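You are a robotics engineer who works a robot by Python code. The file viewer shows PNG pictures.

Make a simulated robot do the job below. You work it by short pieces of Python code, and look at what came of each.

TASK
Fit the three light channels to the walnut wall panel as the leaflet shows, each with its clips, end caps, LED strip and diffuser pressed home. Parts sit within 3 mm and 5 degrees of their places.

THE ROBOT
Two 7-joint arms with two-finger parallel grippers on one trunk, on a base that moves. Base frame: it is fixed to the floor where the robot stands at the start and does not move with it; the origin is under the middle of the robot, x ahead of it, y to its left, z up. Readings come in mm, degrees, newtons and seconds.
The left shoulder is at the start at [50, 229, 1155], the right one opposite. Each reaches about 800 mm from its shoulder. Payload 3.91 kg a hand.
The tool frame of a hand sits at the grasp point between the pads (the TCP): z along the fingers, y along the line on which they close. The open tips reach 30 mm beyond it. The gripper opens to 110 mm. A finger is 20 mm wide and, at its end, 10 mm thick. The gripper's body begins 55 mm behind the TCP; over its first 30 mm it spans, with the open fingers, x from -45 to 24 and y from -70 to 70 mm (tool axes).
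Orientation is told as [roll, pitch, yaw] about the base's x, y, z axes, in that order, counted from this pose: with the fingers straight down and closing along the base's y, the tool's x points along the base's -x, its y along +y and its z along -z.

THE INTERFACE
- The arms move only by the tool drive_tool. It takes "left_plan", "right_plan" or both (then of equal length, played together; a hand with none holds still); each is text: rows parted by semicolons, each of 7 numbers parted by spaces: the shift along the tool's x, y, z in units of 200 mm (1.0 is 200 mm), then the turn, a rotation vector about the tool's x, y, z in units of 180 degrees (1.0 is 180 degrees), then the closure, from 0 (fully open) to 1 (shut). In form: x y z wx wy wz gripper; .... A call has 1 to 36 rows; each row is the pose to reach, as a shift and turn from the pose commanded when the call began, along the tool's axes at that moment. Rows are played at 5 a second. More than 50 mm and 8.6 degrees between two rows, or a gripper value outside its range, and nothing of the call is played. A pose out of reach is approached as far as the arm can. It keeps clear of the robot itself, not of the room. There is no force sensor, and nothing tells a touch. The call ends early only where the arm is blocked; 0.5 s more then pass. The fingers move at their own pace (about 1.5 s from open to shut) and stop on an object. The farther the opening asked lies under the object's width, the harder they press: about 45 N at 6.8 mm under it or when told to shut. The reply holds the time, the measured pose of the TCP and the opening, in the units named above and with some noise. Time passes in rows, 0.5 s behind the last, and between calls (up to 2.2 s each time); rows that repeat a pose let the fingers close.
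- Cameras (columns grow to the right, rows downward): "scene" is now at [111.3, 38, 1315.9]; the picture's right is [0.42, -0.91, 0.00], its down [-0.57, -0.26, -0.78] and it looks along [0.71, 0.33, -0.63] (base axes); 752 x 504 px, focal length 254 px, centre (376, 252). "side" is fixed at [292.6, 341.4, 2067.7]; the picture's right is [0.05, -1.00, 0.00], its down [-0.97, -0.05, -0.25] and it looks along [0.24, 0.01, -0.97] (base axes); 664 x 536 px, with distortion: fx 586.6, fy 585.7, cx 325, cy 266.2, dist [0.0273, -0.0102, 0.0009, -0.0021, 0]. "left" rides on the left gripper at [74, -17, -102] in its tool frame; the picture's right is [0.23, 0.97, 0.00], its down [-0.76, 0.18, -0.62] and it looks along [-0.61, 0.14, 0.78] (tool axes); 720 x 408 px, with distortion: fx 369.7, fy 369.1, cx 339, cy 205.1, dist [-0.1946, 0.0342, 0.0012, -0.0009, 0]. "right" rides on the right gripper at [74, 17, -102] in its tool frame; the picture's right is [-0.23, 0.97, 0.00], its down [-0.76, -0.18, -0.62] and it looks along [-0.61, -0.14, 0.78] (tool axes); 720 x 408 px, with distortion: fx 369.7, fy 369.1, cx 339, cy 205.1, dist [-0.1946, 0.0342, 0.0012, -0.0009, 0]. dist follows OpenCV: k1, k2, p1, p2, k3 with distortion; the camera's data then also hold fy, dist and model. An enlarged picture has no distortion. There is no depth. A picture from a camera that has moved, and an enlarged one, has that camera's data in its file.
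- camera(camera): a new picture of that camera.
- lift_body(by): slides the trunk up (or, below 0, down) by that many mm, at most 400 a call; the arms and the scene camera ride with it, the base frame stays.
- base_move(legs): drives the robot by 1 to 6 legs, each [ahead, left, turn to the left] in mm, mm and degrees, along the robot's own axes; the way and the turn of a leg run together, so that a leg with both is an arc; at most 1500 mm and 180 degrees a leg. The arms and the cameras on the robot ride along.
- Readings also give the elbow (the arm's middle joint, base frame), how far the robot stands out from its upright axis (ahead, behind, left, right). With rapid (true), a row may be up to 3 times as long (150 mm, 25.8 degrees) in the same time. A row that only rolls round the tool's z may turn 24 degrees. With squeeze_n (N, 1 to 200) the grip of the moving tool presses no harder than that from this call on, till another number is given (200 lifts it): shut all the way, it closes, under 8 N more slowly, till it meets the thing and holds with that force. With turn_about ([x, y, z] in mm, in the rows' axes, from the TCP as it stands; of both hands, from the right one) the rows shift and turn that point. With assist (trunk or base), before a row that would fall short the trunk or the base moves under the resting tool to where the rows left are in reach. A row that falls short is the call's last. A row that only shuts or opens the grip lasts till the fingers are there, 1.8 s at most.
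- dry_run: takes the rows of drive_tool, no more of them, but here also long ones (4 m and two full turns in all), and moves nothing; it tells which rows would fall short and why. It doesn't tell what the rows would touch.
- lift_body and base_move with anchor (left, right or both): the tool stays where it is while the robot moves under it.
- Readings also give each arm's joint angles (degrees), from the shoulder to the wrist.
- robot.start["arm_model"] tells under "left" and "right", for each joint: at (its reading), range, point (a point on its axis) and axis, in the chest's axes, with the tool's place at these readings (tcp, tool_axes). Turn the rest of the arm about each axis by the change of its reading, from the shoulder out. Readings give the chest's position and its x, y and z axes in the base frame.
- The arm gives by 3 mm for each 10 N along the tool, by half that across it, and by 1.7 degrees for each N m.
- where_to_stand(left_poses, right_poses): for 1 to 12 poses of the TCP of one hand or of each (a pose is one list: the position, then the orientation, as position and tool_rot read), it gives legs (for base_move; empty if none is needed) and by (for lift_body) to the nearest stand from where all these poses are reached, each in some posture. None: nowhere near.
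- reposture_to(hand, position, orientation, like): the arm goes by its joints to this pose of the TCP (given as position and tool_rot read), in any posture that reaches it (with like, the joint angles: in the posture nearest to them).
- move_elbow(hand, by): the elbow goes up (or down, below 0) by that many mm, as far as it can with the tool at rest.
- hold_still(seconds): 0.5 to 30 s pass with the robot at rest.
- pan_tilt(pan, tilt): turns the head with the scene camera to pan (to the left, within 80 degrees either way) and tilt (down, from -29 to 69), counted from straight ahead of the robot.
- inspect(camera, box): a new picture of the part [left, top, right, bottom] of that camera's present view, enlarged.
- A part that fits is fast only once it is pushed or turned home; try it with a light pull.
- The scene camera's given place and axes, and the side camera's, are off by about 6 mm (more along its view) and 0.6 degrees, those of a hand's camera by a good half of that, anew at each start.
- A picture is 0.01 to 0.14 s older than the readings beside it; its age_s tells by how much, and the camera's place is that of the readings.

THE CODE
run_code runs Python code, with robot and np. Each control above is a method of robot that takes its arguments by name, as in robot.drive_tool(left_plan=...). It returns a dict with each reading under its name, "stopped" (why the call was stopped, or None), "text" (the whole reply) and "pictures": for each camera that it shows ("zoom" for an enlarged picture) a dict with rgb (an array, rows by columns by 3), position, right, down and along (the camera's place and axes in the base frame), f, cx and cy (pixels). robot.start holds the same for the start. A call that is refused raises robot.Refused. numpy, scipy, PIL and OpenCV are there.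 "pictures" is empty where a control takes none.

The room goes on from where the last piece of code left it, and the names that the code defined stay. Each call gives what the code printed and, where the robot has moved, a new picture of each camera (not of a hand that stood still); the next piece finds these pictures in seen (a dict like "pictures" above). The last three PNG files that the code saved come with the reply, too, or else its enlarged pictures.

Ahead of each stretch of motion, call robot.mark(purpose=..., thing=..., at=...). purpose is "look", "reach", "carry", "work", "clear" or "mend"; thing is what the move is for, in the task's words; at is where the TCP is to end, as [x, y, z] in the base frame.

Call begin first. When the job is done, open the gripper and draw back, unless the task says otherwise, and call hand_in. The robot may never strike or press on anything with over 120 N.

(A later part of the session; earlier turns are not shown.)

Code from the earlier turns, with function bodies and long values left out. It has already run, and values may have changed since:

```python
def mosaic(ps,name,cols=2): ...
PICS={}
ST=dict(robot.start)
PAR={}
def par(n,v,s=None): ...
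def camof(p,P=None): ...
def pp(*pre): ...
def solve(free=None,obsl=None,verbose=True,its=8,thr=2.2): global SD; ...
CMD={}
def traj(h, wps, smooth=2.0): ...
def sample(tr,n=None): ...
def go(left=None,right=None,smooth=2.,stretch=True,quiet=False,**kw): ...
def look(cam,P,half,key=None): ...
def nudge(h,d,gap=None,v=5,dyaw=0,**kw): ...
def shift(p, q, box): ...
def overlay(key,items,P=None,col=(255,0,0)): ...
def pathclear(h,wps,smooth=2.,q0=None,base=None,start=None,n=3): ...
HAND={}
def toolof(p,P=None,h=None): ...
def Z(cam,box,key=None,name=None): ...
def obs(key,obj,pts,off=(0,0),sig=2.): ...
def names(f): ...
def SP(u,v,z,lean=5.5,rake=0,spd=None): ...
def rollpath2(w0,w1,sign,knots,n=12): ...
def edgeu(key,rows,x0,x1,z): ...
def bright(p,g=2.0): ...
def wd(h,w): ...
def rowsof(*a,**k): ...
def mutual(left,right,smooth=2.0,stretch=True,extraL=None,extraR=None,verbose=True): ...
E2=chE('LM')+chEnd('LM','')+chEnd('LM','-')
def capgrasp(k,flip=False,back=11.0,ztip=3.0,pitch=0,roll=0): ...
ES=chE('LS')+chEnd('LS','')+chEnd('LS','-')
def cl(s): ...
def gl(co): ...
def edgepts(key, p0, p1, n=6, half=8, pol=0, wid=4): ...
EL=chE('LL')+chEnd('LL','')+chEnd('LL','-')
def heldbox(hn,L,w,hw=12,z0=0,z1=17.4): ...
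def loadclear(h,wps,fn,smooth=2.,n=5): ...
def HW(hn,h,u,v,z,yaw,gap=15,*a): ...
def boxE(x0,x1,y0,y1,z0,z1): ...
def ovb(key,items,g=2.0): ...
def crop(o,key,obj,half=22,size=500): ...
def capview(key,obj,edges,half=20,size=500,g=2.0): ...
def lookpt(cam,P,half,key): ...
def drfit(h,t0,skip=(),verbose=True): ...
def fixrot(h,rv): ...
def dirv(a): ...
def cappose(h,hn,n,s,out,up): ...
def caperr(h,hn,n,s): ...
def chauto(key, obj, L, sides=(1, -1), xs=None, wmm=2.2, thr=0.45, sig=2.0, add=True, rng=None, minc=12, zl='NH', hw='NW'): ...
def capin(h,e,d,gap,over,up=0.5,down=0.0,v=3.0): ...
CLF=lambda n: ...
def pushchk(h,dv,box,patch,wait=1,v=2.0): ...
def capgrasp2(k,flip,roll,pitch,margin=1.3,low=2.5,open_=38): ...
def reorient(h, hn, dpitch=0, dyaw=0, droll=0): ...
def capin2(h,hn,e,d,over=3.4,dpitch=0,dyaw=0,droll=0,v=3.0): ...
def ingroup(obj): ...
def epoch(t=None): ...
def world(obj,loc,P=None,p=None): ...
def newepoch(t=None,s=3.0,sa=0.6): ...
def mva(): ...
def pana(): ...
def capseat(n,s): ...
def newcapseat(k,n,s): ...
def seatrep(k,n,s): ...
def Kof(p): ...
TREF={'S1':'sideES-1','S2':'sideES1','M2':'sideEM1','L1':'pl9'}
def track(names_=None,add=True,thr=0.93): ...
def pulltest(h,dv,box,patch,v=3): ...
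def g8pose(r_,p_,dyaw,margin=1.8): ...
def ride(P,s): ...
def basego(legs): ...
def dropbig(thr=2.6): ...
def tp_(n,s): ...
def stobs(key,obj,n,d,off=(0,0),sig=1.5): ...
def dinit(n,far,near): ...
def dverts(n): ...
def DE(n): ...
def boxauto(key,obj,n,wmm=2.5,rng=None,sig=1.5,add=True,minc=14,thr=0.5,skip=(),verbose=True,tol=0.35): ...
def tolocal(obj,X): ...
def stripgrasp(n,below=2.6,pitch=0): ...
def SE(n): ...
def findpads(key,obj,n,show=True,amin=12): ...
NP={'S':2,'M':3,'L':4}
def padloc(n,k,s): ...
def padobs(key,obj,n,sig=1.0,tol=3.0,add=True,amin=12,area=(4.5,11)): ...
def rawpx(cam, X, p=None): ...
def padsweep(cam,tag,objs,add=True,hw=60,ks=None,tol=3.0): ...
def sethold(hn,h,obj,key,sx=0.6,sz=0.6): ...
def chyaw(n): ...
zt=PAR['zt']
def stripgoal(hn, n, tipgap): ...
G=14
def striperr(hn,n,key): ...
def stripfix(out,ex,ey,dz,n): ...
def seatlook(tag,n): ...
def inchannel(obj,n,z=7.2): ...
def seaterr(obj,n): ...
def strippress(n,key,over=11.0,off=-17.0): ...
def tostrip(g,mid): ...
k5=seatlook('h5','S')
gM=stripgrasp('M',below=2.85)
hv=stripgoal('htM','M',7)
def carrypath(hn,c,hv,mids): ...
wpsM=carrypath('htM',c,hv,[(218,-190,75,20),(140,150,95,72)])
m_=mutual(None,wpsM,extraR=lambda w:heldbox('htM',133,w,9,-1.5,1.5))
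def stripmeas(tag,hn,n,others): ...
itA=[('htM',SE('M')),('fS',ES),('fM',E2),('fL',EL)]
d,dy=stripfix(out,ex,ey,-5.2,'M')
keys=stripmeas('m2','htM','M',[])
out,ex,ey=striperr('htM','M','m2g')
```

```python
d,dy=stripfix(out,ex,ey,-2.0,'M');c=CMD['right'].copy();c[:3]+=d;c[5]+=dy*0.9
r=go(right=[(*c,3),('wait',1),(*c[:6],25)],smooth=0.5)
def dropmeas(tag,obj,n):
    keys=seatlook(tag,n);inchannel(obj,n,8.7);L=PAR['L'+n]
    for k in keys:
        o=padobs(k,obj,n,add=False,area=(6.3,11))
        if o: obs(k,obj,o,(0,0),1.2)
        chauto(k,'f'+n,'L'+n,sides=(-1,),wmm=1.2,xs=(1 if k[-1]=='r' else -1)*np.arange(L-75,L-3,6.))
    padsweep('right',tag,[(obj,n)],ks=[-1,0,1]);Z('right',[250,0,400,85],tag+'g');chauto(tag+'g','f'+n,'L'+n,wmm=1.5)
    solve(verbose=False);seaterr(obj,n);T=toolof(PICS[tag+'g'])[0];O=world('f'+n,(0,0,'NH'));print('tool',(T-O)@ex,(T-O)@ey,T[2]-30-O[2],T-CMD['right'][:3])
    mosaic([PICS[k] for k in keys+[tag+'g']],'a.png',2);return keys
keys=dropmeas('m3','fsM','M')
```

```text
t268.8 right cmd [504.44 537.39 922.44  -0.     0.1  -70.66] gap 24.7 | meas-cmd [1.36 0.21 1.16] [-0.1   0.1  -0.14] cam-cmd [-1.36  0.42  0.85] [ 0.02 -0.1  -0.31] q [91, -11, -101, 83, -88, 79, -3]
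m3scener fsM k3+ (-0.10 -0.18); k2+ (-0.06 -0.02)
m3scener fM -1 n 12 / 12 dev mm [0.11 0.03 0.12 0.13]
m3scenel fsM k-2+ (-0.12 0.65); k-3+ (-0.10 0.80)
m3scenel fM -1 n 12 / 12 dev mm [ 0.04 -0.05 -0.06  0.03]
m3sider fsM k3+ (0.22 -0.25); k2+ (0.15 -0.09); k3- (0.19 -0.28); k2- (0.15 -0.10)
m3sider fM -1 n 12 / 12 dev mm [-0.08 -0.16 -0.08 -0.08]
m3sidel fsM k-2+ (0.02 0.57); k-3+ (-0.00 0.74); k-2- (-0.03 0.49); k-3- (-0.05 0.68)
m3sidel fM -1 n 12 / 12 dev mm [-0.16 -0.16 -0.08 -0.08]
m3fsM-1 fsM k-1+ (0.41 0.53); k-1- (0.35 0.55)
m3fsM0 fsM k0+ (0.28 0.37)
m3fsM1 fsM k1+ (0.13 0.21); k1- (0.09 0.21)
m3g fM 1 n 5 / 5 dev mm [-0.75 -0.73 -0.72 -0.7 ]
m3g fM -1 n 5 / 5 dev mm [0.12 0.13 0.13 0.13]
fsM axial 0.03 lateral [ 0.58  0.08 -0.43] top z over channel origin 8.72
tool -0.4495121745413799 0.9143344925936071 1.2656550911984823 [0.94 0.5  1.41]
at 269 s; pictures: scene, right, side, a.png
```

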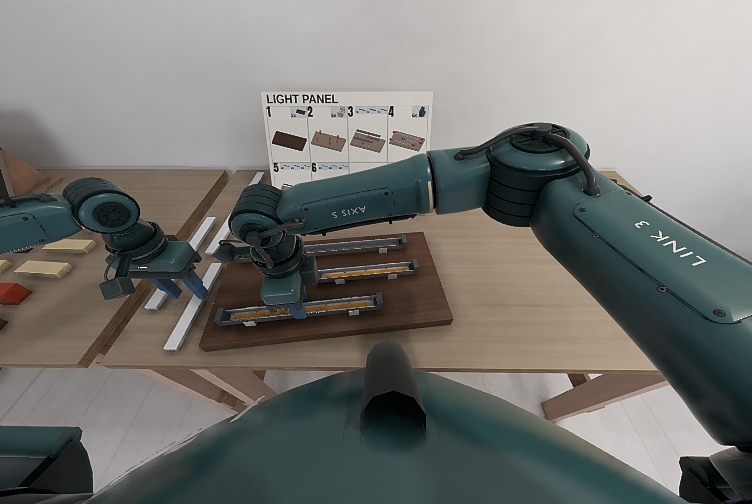

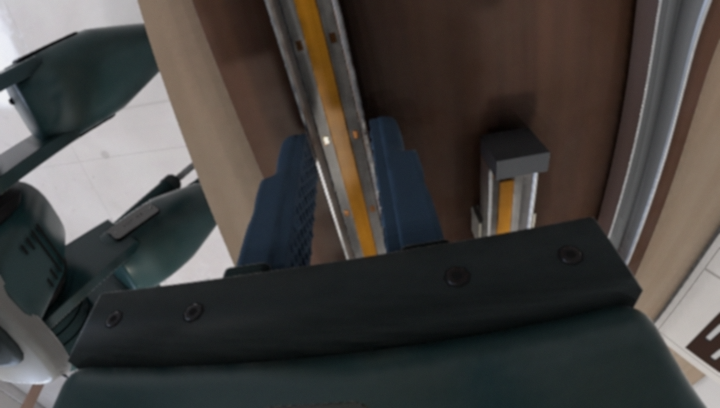

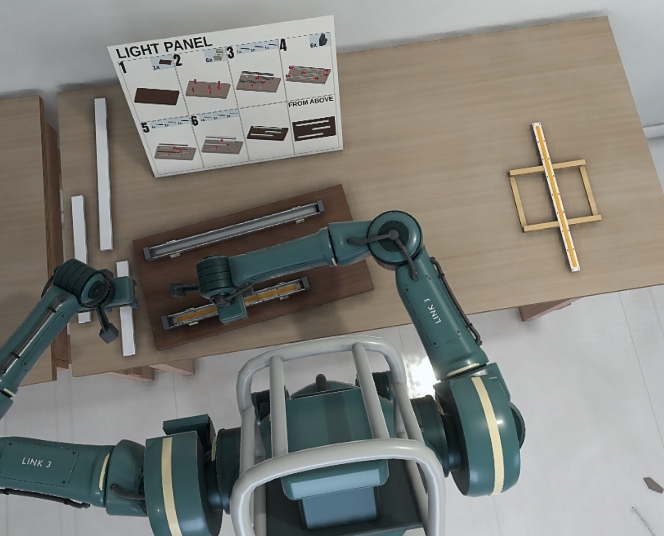

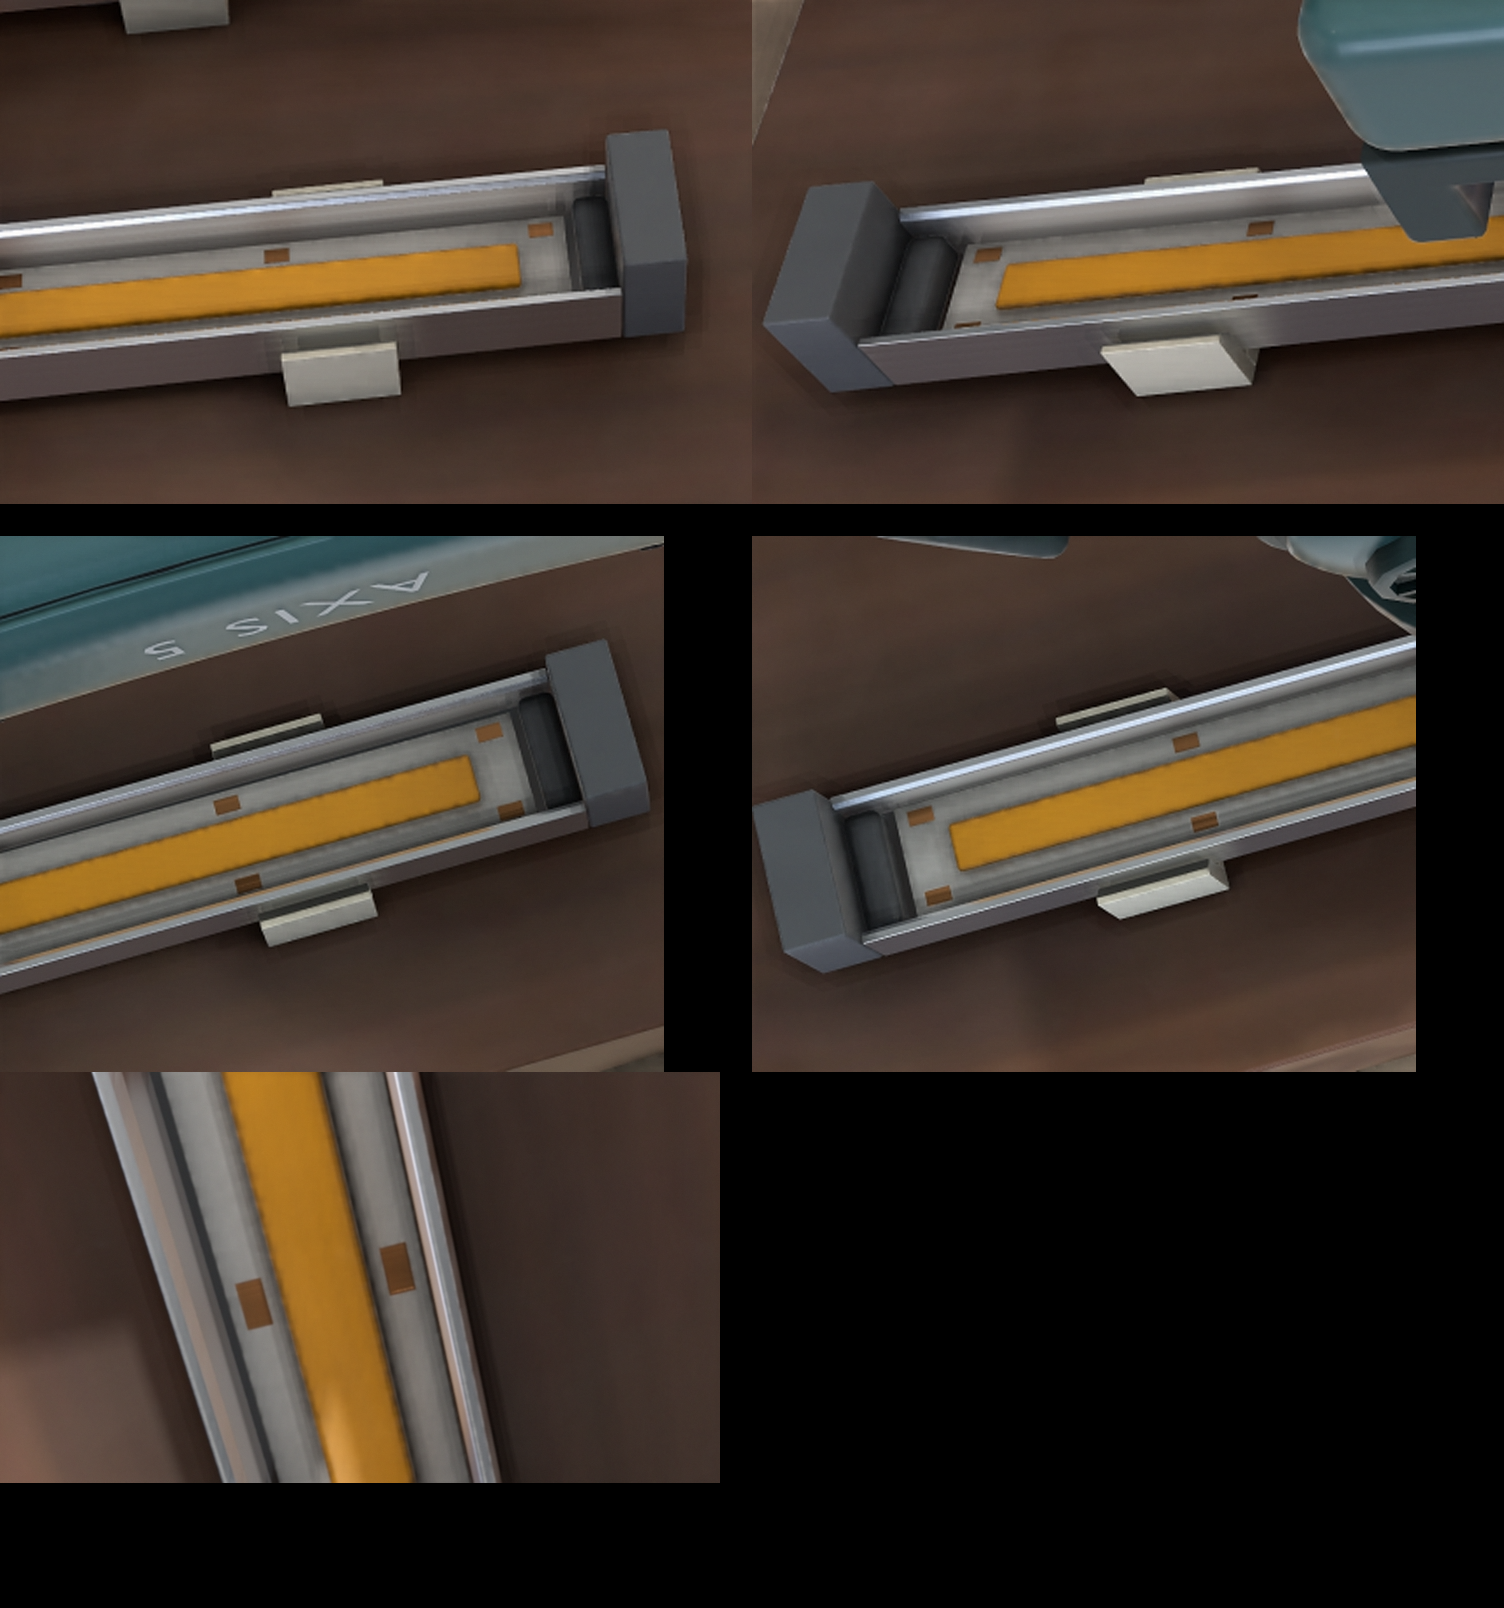

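```python
w=strippress('M','m3g',off=-16.6)
robot.mark(purpose='work',thing='middle-length LED strip',at=[float(w[-2][0]),float(w[-2][1]),float(w[-2][2]+11)])
r=go(right=w,smooth=0.5)
k4=seatlook('m4','M');Z('right',[290,0,440,85],'m4g');Z('right',[270,90,420,260],'m4h')
for a_,b_,bx in (('m3scener','m4scener',(490,215,560,255)),('m3scener','m4scener',(600,130,700,330)),('m3scenel','m4scenel',(215,240,280,280)),('m3scenel','m4scenel',(20,180,130,380))): print(a_,shift(PICS[a_],PICS[b_],bx))
mosaic([PICS[k] for k in k4+['m4g','m4h']],'a.png',2)
```

```text
t270.9 right cmd [488.05 531.19 901.57  -0.     0.1  -70.66] gap 24.9 | meas-cmd [-1.25 -0.89 13.23] [ 0.9   0.   -0.14] cam-cmd [-3.    1.07 10.64] [ 0.9   0.16 -0.29] q [90, -11, -102, 87, -90, 78, 1]
m3scener [ 4.38 17.05  0.96]
m3scener [ 4.26 11.36  0.99]
m3scenel [-0.3  24.08  0.98]
m3scenel [-4.51 21.06  0.99]
at 271 s; pictures: scene, right, side, a.png
```

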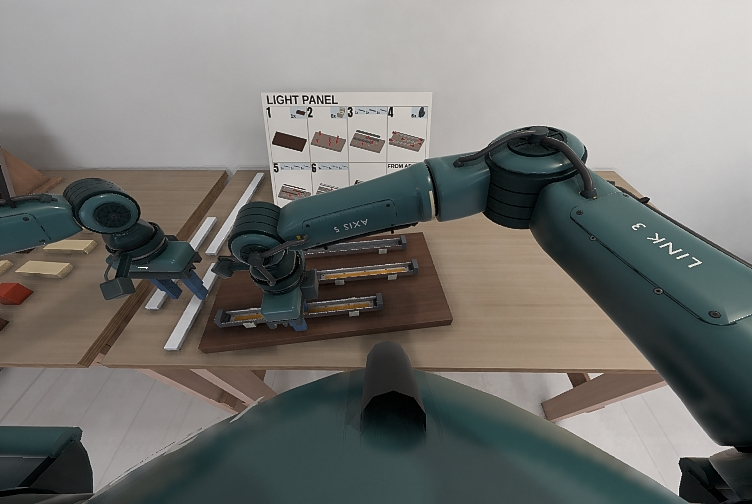

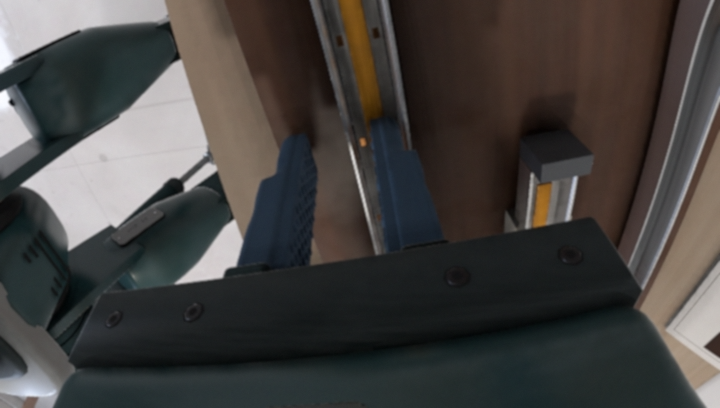

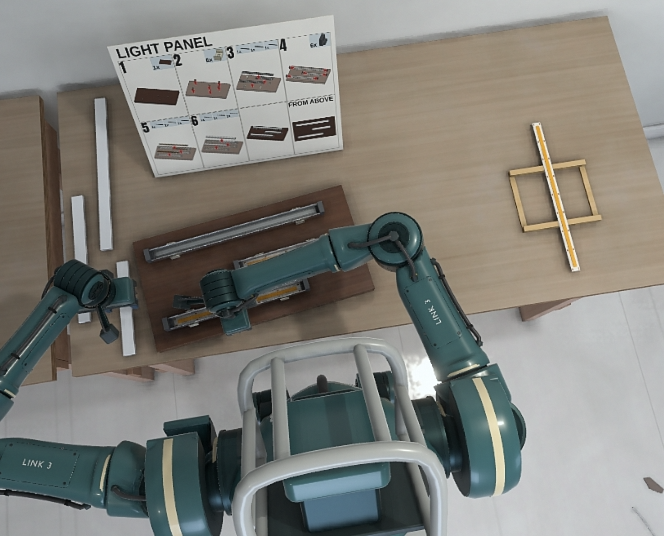

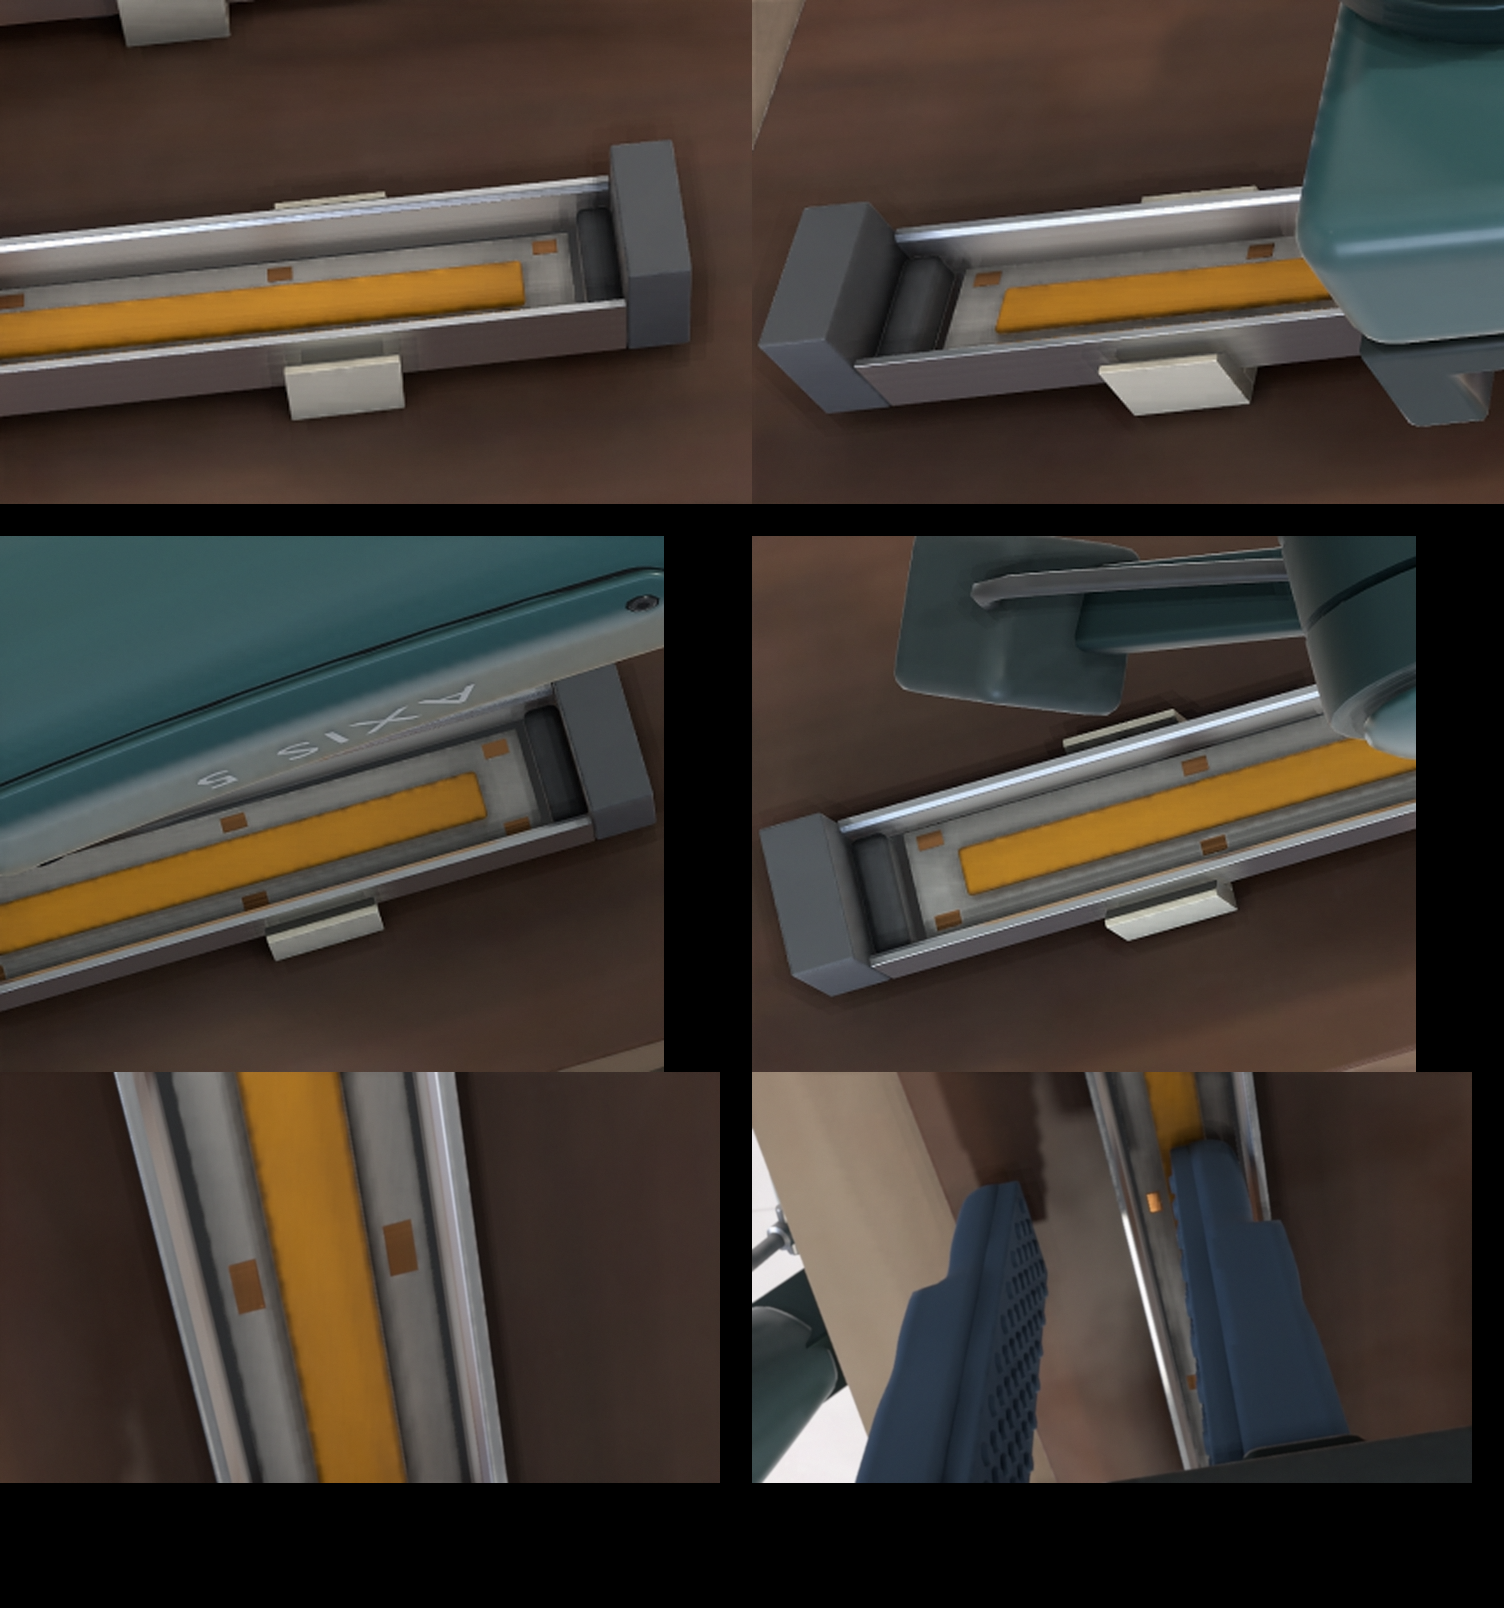

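```python
newepoch(270.0,s=5,sa=1.0);print(TREF);o=track()
```

```text
{'S1': 'sideES-1', 'S2': 'sideES1', 'M2': 'sideEM1', 'L1': 'pl9'}
{'S1': [232.95, -182.71, 0.66], 'S2': [-7.47, -56.39, 0.56], 'M2': [2.29, 13.99, 0.99], 'L1': [-3.76, 23.74, 0.99]}
at 271 s; pictures: 1266_zoom.png, 1268_zoom.png, 1270_zoom.png
```

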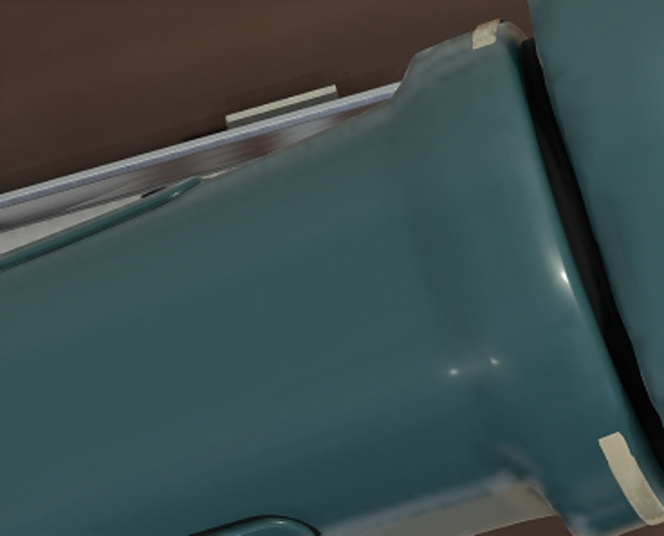

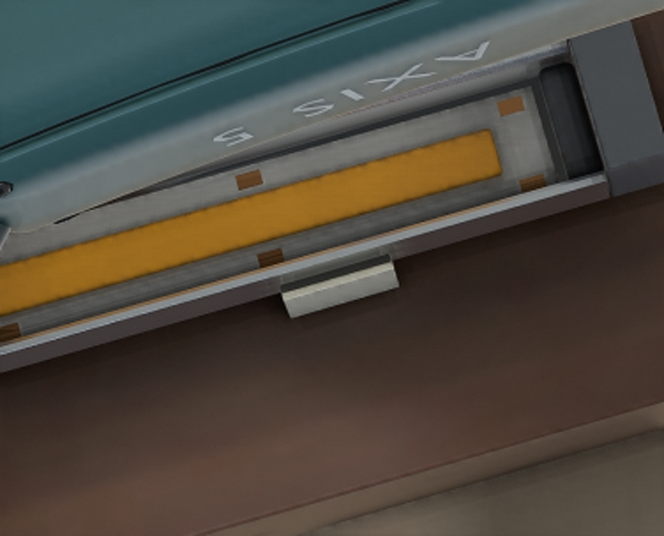

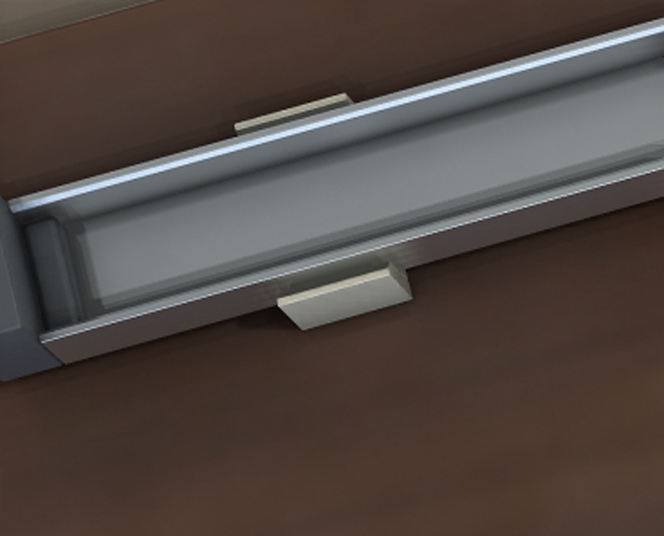

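```python
solve(verbose=False);pp('mv')
def seatedmeas(keys,obj,n,rk=None,its=1):
    inchannel(obj,n,7.0);L=PAR['L'+n]
    for k in keys:
        o=[q for q in padobs(k,obj,n,add=False,area=(6.5,11))]
        if o: obs(k,obj,o,(0,0),1.2)
        chauto(k,'f'+n,'L'+n,sides=(-1,),wmm=1.2,xs=(1 if k[-1]=='r' else -1)*np.arange(L-55,L-3,5.))
    if rk: padobs(rk,obj,n);chauto(rk,'f'+n,'L'+n,wmm=1.5)
    solve(verbose=False);seaterr(obj,n)
seatedmeas(k4,'fzM','M','m4g');pp('mv4')
seatedmeas(k5,'fzS','S')
```

```text
mv1.x=-0.10(0.07); mv1.y=0.77(0.06); mv1.a=0.10(0.03); mv2.x=-0.10(0.09); mv2.y=0.79(0.08); mv2.a=0.10(0.04); mv3.x=-0.07(0.06); mv3.y=0.77(0.07); mv3.a=0.13(0.03); mv4.x=-2.71(0.11); mv4.y=0.04(0.11); mv4.a=0.41(0.05)
m4scener fzM k3+ (0.13 -0.27); k2+ (-0.01 -0.00)
m4scener fM -1 n 11 / 11 dev mm [0.02 0.11 0.12 0.12]
m4scenel fzM k-2+ (-0.21 0.79); k-3+ (-0.30 1.00)
m4scenel fM -1 n 11 / 11 dev mm [0.03 0.11 0.11 0.11]
m4sider fzM k2+ (0.24 -0.21); k2- (0.16 -0.25)
m4sider fM -1 n 11 / 11 dev mm [-0.   -0.08 -0.    0.  ]
m4sidel fzM k-2+ (0.16 0.44); k-2- (0.11 0.32); k-3- (0.01 0.49)
m4sidel fM -1 n 11 / 11 dev mm [-0.24 -0.32 -0.24 -0.24]
m4g fzM k-1+ (1.05 -0.14); k-1- (0.98 -0.20)
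m4g fM 1 n 5 / 5 dev mm [0.25 0.27 0.26 0.27]
m4g fM -1 n 5 / 5 dev mm [-0.47 -0.47 -0.45 -0.41]
fzM axial 0.11 lateral [ 0.56 -0.02 -0.6 ] top z over channel origin 7.39
mv4.x=-2.74(0.09); mv4.y=0.03(0.10); mv4.a=0.44(0.04)
h5scener fS -1 n 11 / 11 dev mm [0.26 0.26 0.27 0.17]
h5scenel fS -1 n 11 / 11 dev mm [0.27 0.27 0.16 0.16]
h5sider fzS k2+ (0.07 -0.07); k1+ (0.03 0.07)
h5sider fS -1 n 11 / 11 dev mm [-0.06 -0.14 -0.06 -0.06]
h5sidel fzS k-1+ (0.09 0.38); k-1- (0.05 0.29); k-2- (-0.03 0.45)
h5sidel fS -1 n 11 / 11 dev mm [-0.14 -0.23 -0.14 -0.15]
fzS axial -0.04 lateral [ 0.39  0.11 -0.18] top z over channel origin 7.01
at 271 s; pictures: none, as the robot has not moved
```

```python
gL=stripgrasp('L',below=2.85);w=tostrip(gL,(150,120));pathclear('right',w);print(np.round(sample(traj('right',w,2.0)),0)[:5])
robot.mark(purpose='reach',thing='long LED strip',at=[float(x) for x in gL[:3]])
r=go(right=w)
k6=seatlook('m5','M');o=track()
ks=padsweep('right','g4',[('tL','L')])
for k in k6:
    o=[q for q in padobs(k,'fzM','M',add=False,area=(6.5,11))]
solve(verbose=False);T=toolof(PICS[ks[0]])[0];O=world('tL',(0,0,0));print(T-CMD['right'][:3],'tips below top',O[2]-(T[2]-30),'offset',(T-O)[:2]@np.array([dirv(12)[:2],dirv(102)[:2]]).T);pp('mv4')
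mosaic([PICS[k] for k in k6],'a.png',2)
```

```text
rows 25 ikerr 0.0 q [ 77.  65. -86.  56. -90.  80.  -8.] [((97.3, 24), ('body', 'table')), ((132.8, 24), ('cam', 'table')), ((136.3, 24), ('flange', 'table'))]
[[488. 531. 905.  -0.   0. -71.  25.]
 [488. 531. 913.  -0.   0. -71.  25.]
 [488. 530. 929.  -0.   0. -71.  26.]
 [491. 522. 949.  -0.   0. -72.  27.]
 [504. 495. 961.  -0.   0. -77.  29.]]
t276.3 right cmd [ 785.07 -127.58  892.      0.      0.   -167.92] gap 27.6 | meas-cmd [ 0.83  0.08 -0.1 ] [0.3  0.1  0.02] cam-cmd [-1.03  0.7  -1.35] [ 0.18 -0.01 -0.15] q [90, 64, -108, 57, -80, 74, -9]
{'S1': [-1.45, 16.19, 0.99], 'S2': [-1.69, 9.97, 0.96], 'M2': [2.72, 13.33, 0.98], 'L1': [-2.67, 23.37, 0.99]}
g4tL-1 tL k-1- (0.70 -0.03); k-1+ (0.81 -0.07)
g4tL0 tL k0- (0.55 -0.03); k0+ (0.57 -0.05)
g4tL1 tL k1- (0.34 -0.01); k1+ (0.34 -0.02)
m5scener fzM k3+ (0.07 0.33); k2+ (-0.00 0.32)
m5scenel fzM k-2+ (-0.26 0.38); k-3+ (-0.34 0.37)
m5sider fzM k2+ (0.05 0.22); k2- (0.06 0.21)
m5sidel fzM k-2+ (-0.09 0.21); k-2- (-0.07 0.15)
[ 0.68 -0.    0.45] tips below top 2.277722225780053 offset [ 0.63 -0.13]
mv4.x=-2.70(0.07); mv4.y=-0.01(0.07); mv4.a=0.44(0.03)
at 276 s; pictures: scene, right, side, a.png
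```

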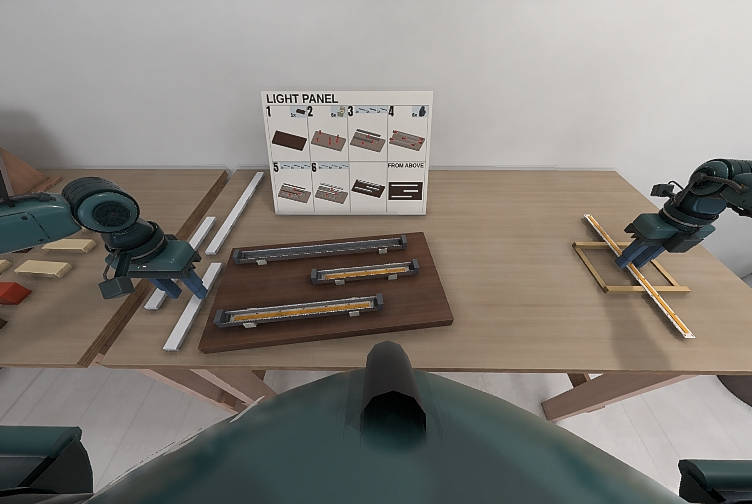

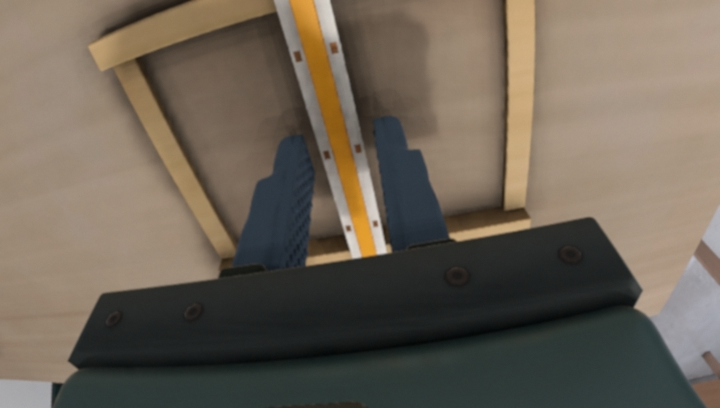

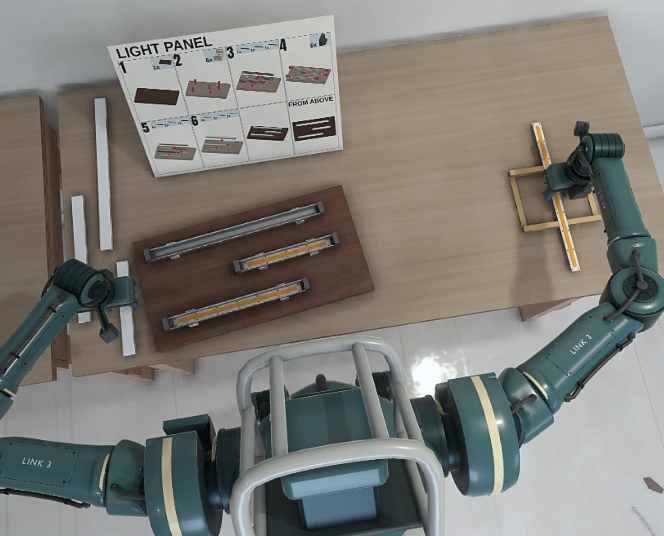

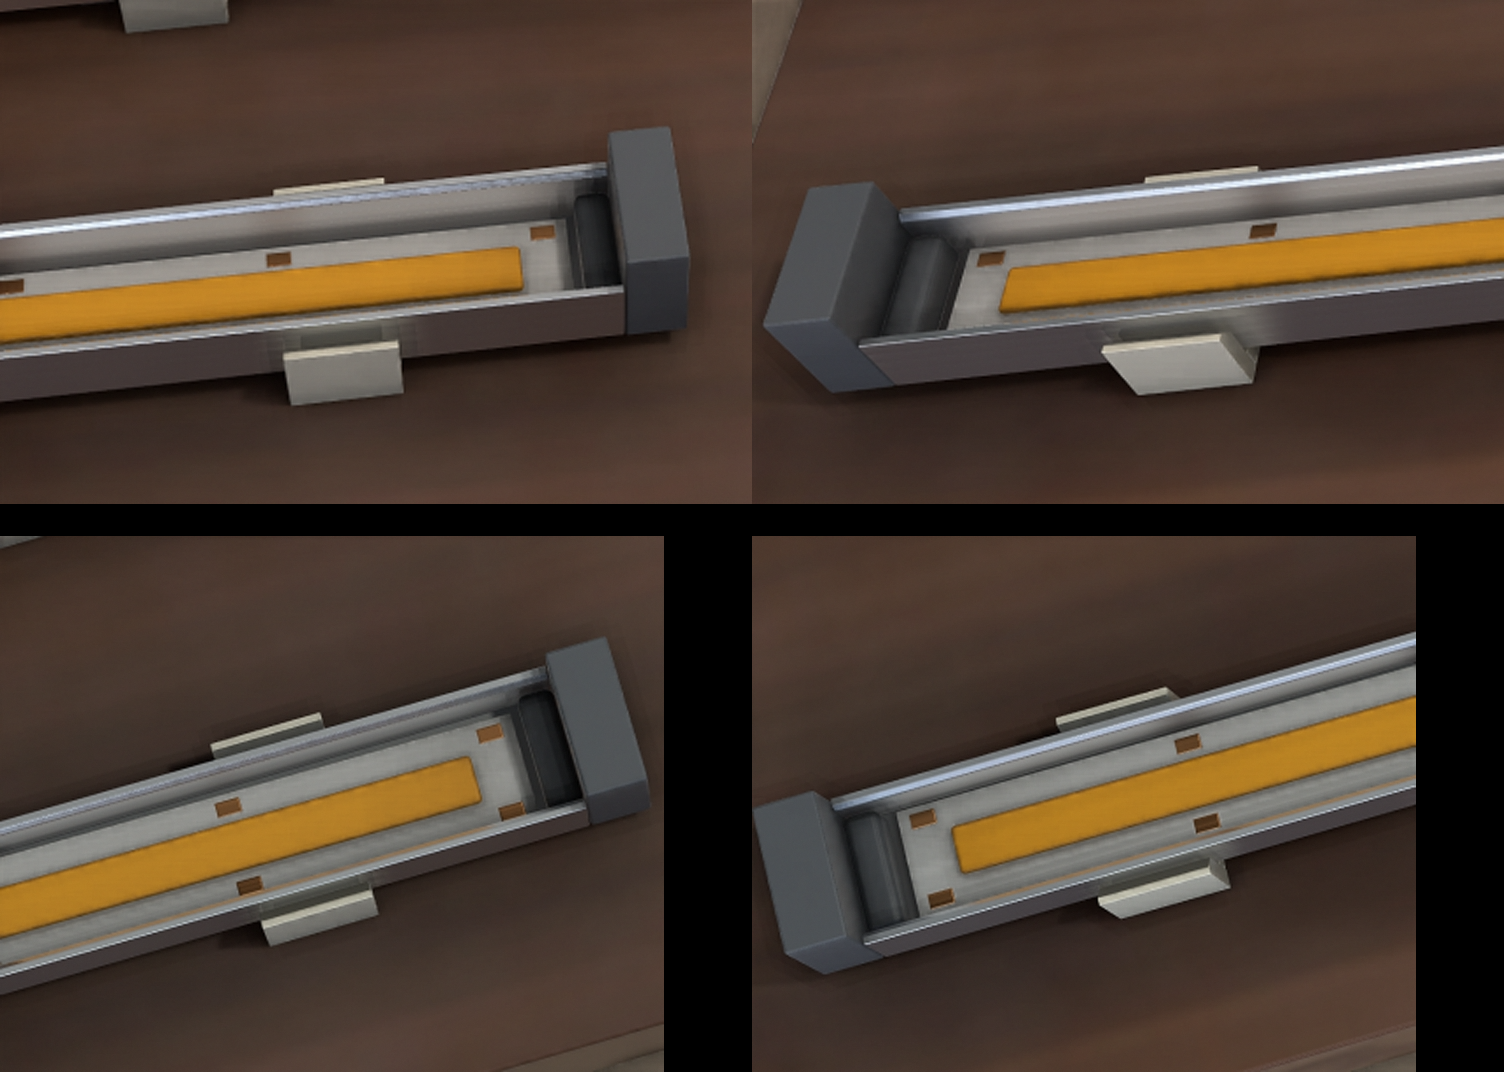

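```python
import io,contextlib
def relpads(key,n,ref):
    # apparent lateral place of the far pads (at the height of ref), less the picture's error on the near rim
    s=1 if key[-1]=='r' else -1;L=PAR['L'+n];p=camof(PICS[key])
    with contextlib.redirect_stdout(io.StringIO()): Q=chauto(key,'f'+n,'L'+n,sides=(-1,),wmm=1.2,xs=s*np.arange(L-60,L-3,3.),add=False)[-1]
    O=world('f'+n,(0,0,'NH'),None,PICS[key]);ey=world('f'+n,(0,1,'NH'),None,PICS[key])-O;o=np.array(p['position'])
    def back(c,z):
        d=np.array(p['along'])+np.array(p['right'])*(c[0]-p['cx'])/p['f']+np.array(p['down'])*(c[1]-p['cy'])/p['f'];return o+d*(z-o[2])/d[2],d
    e=np.mean([(back(c,O[2])[0]-O)@ey for c in Q])+PAR['NW']
    ys=[];ct=[]
    for c,lx,ly,ar in findpads(key,ref,n,False):
        k=round(lx/PAR['PS'+n])
        if ly>4 and 6<ar<11 and abs(k)>=NP[n]-1 and abs(lx-k*PAR['PS'+n])<2:
            X,d=back(c,O[2]-8.7);ys.append((k,(X-O)@ey-e));ct.append((d@ey)/-d[2])
    return dict(ys),np.mean(ct)
def sank(t0,t1,n,ref):
    for e in 'rl':
        D=[]
        for cam in('scene','side'):
            a,ca=relpads(t0+cam+e,n,ref);b,cb=relpads(t1+cam+e,n,ref);D.append((np.mean([b[k]-a[k] for k in a if k in b]),ca))
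        dz=(D[0][0]-D[1][0])/(D[0][1]-D[1][1]);print(n,e,np.round(D,2).tolist(),'dz %.2f dy %.2f'%(dz,D[0][0]-dz*D[0][1]),'| dz if no slide: %.2f %.2f'%(D[0][0]/D[0][1],D[1][0]/D[1][1]))
sank('h3','h5','S','fsS');sank('m3','m5','M','fsM');sank('m3','m4','M','fsM')
```

```text
S r [[-1.18, 0.78], [-0.57, 0.29]] dz -1.24 dy -0.21 | dz if no slide: -1.51 -1.97
S l [[-1.19, 0.78], [-0.62, 0.29]] dz -1.16 dy -0.29 | dz if no slide: -1.52 -2.14
M r [[-0.85, 0.6], [-0.45, 0.23]] dz -1.08 dy -0.20 | dz if no slide: -1.42 -1.97
M l [[-0.89, 0.6], [-0.41, 0.23]] dz -1.28 dy -0.12 | dz if no slide: -1.48 -1.79
M r [[-1.02, 0.6], [-0.56, 0.23]] dz -1.24 dy -0.28 | dz if no slide: -1.71 -2.48
M l [[-0.93, 0.6], [-0.38, 0.23]] dz -1.47 dy -0.04 | dz if no slide: -1.54 -1.65
at 276 s; pictures: none, as the robot has not moved
```

```python
CMD['right'][:3]+=(T-CMD['right'][:3]);gL=stripgrasp('L',below=2.8)
HAND['htL']='right'
for k,v,s in (('x',0,1.0),('z',-27.2,0.6),('p',-0.15,0.5),('r',0,0.7),('a',179.9,0.5),('y',0,0.4)): par('htL.'+k,v,s)
hv=stripgoal('htL','L',6);c=np.r_[gL,G]
wpsL=carrypath('htL',c,hv,[(222,-235,75,22),(222,90,98,76)])
old=CMD['right'].copy();CMD['right']=c
fnL=lambda w:heldbox('htL',173,w,9,-1.5,1.5)
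rows=loadclear('right',wpsL,fnL);m_=mutual(None,wpsL,extraR=fnL)
CMD['right']=old
print(np.round(rows,0));print([round(float(fnL(w)[:,2].min()-zt)) for w in rows])
```

```text
rows 23 ikerr 0.0 q [ 87. -16. -96.  46. -88.  84. -35.] [((100.0, 0), ('body', 'table')), ((105.0, 9), ('load', 'board')), ((126.1, 10), ('load', 'strut')), ((135.5, 0), ('cam', 'table')), ((139.0, 0), ('flange', 'table'))]
mutual [458 458 458 458 458 458 458 458 458 458 423 367 317 269 222 177 135  99
  80  79  85  85  85]
[[ 785. -128.  895.    0.    0. -168.   14.]
 [ 785. -128.  902.    0.    0. -168.   14.]
 [ 782. -120.  917.    0.    0. -166.   14.]
 [ 774.  -95.  936.    0.    0. -162.   14.]
 [ 763.  -57.  951.    0.    0. -155.   14.]
 [ 753.  -14.  956.    0.    0. -147.   14.]
 [ 744.   30.  960.    0.    0. -140.   14.]
 [ 735.   73.  963.    0.    0. -132.   14.]
 [ 725.  117.  966.    0.    0. -125.   14.]
 [ 716.  161.  969.    0.    0. -117.   14.]
 [ 707.  204.  972.   -0.    0. -110.   14.]
 [ 699.  248.  973.   -0.    0. -104.   14.]
 [ 692.  292.  972.   -0.    0.  -98.   14.]
 [ 686.  337.  970.   -0.    0.  -94.   14.]
 [ 679.  381.  967.   -0.    0.  -89.   14.]
 [ 673.  425.  965.   -0.    0.  -84.   14.]
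 [ 667.  469.  963.   -0.    0.  -79.   14.]
 [ 661.  513.  960.   -0.    0.  -75.   14.]
 [ 656.  543.  956.   -0.    0.  -71.   14.]
 [ 655.  553.  947.   -0.    0.  -70.   14.]
 [ 655.  553.  938.   -0.    0.  -70.   14.]
 [ 655.  553.  931.   -0.    0.  -70.   14.]
 [ 655.  553.  928.   -0.    0.  -70.   14.]]
[16, 24, 38, 58, 73, 78, 81, 84, 88, 91, 94, 95, 94, 91, 89, 87, 84, 82, 77, 69, 59, 52, 50]
at 276 s; pictures: none, as the robot has not moved
```

```python
r=go(right=[(*gL,G),('wait',1)],smooth=0.5)
assert 16<ST['right_finger_gap']<19
robot.mark(purpose='carry',thing='long LED strip',at=[float(x) for x in hv[:3]])
r=go(right=wpsL)
keys=stripmeas('l1','htL','L',[])
itA=[('htL',SE('L')),('fL',EL)]
mosaic([overlay(k,itA) for k in keys],'a.png',2)
```

```text
t277.3 right cmd [ 785.11 -127.59  891.93    0.      0.   -167.92] gap 17.2 | meas-cmd [ 0.59  0.59 -0.03] [0.3  0.1  0.02] cam-cmd [-1.32  1.15 -1.32] [ 0.23  0.01 -0.17] q [89, 64, -108, 57, -80, 74, -8]
t282.3 right cmd [654.9  553.03 928.26  -0.     0.15 -70.3 ] gap 17.2 | meas-cmd [-2.1  -0.53 -0.16] [ 0.1  -0.05 -0.1 ] cam-cmd [-4.18  1.13 -3.16] [ 0.07  0.07 -0.31] q [89, -16, -100, 47, -84, 82, -35]
l1htL-1 htL k-1+ (-0.32 -0.09)
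l1htL0 htL k0+ (-0.32 0.02)
l1htL1 htL k1- (-0.41 0.13); k1+ (-0.44 0.12)
l1scener htL k-3+ (-0.12 -0.15); k-2+ (-0.26 -0.17)
l1scener fL -1 n 12 / 12 dev mm [0.4  0.29 0.51 0.52]
l1scenel htL k2+ (-0.59 -0.16); k3+ (-0.56 -0.21)
l1scenel fL -1 n 12 / 12 dev mm [0.62 0.51 0.51 0.5 ]
l1sidel htL k3- (-0.35 -0.35); k4- (-0.40 -0.29); k3+ (-0.36 -0.42); k4+ (-0.43 -0.28)
l1sidel fL -1 n 12 / 12 dev mm [0.11 0.03 0.11 0.11]
at 282 s; pictures: scene, right, side, a.png
```

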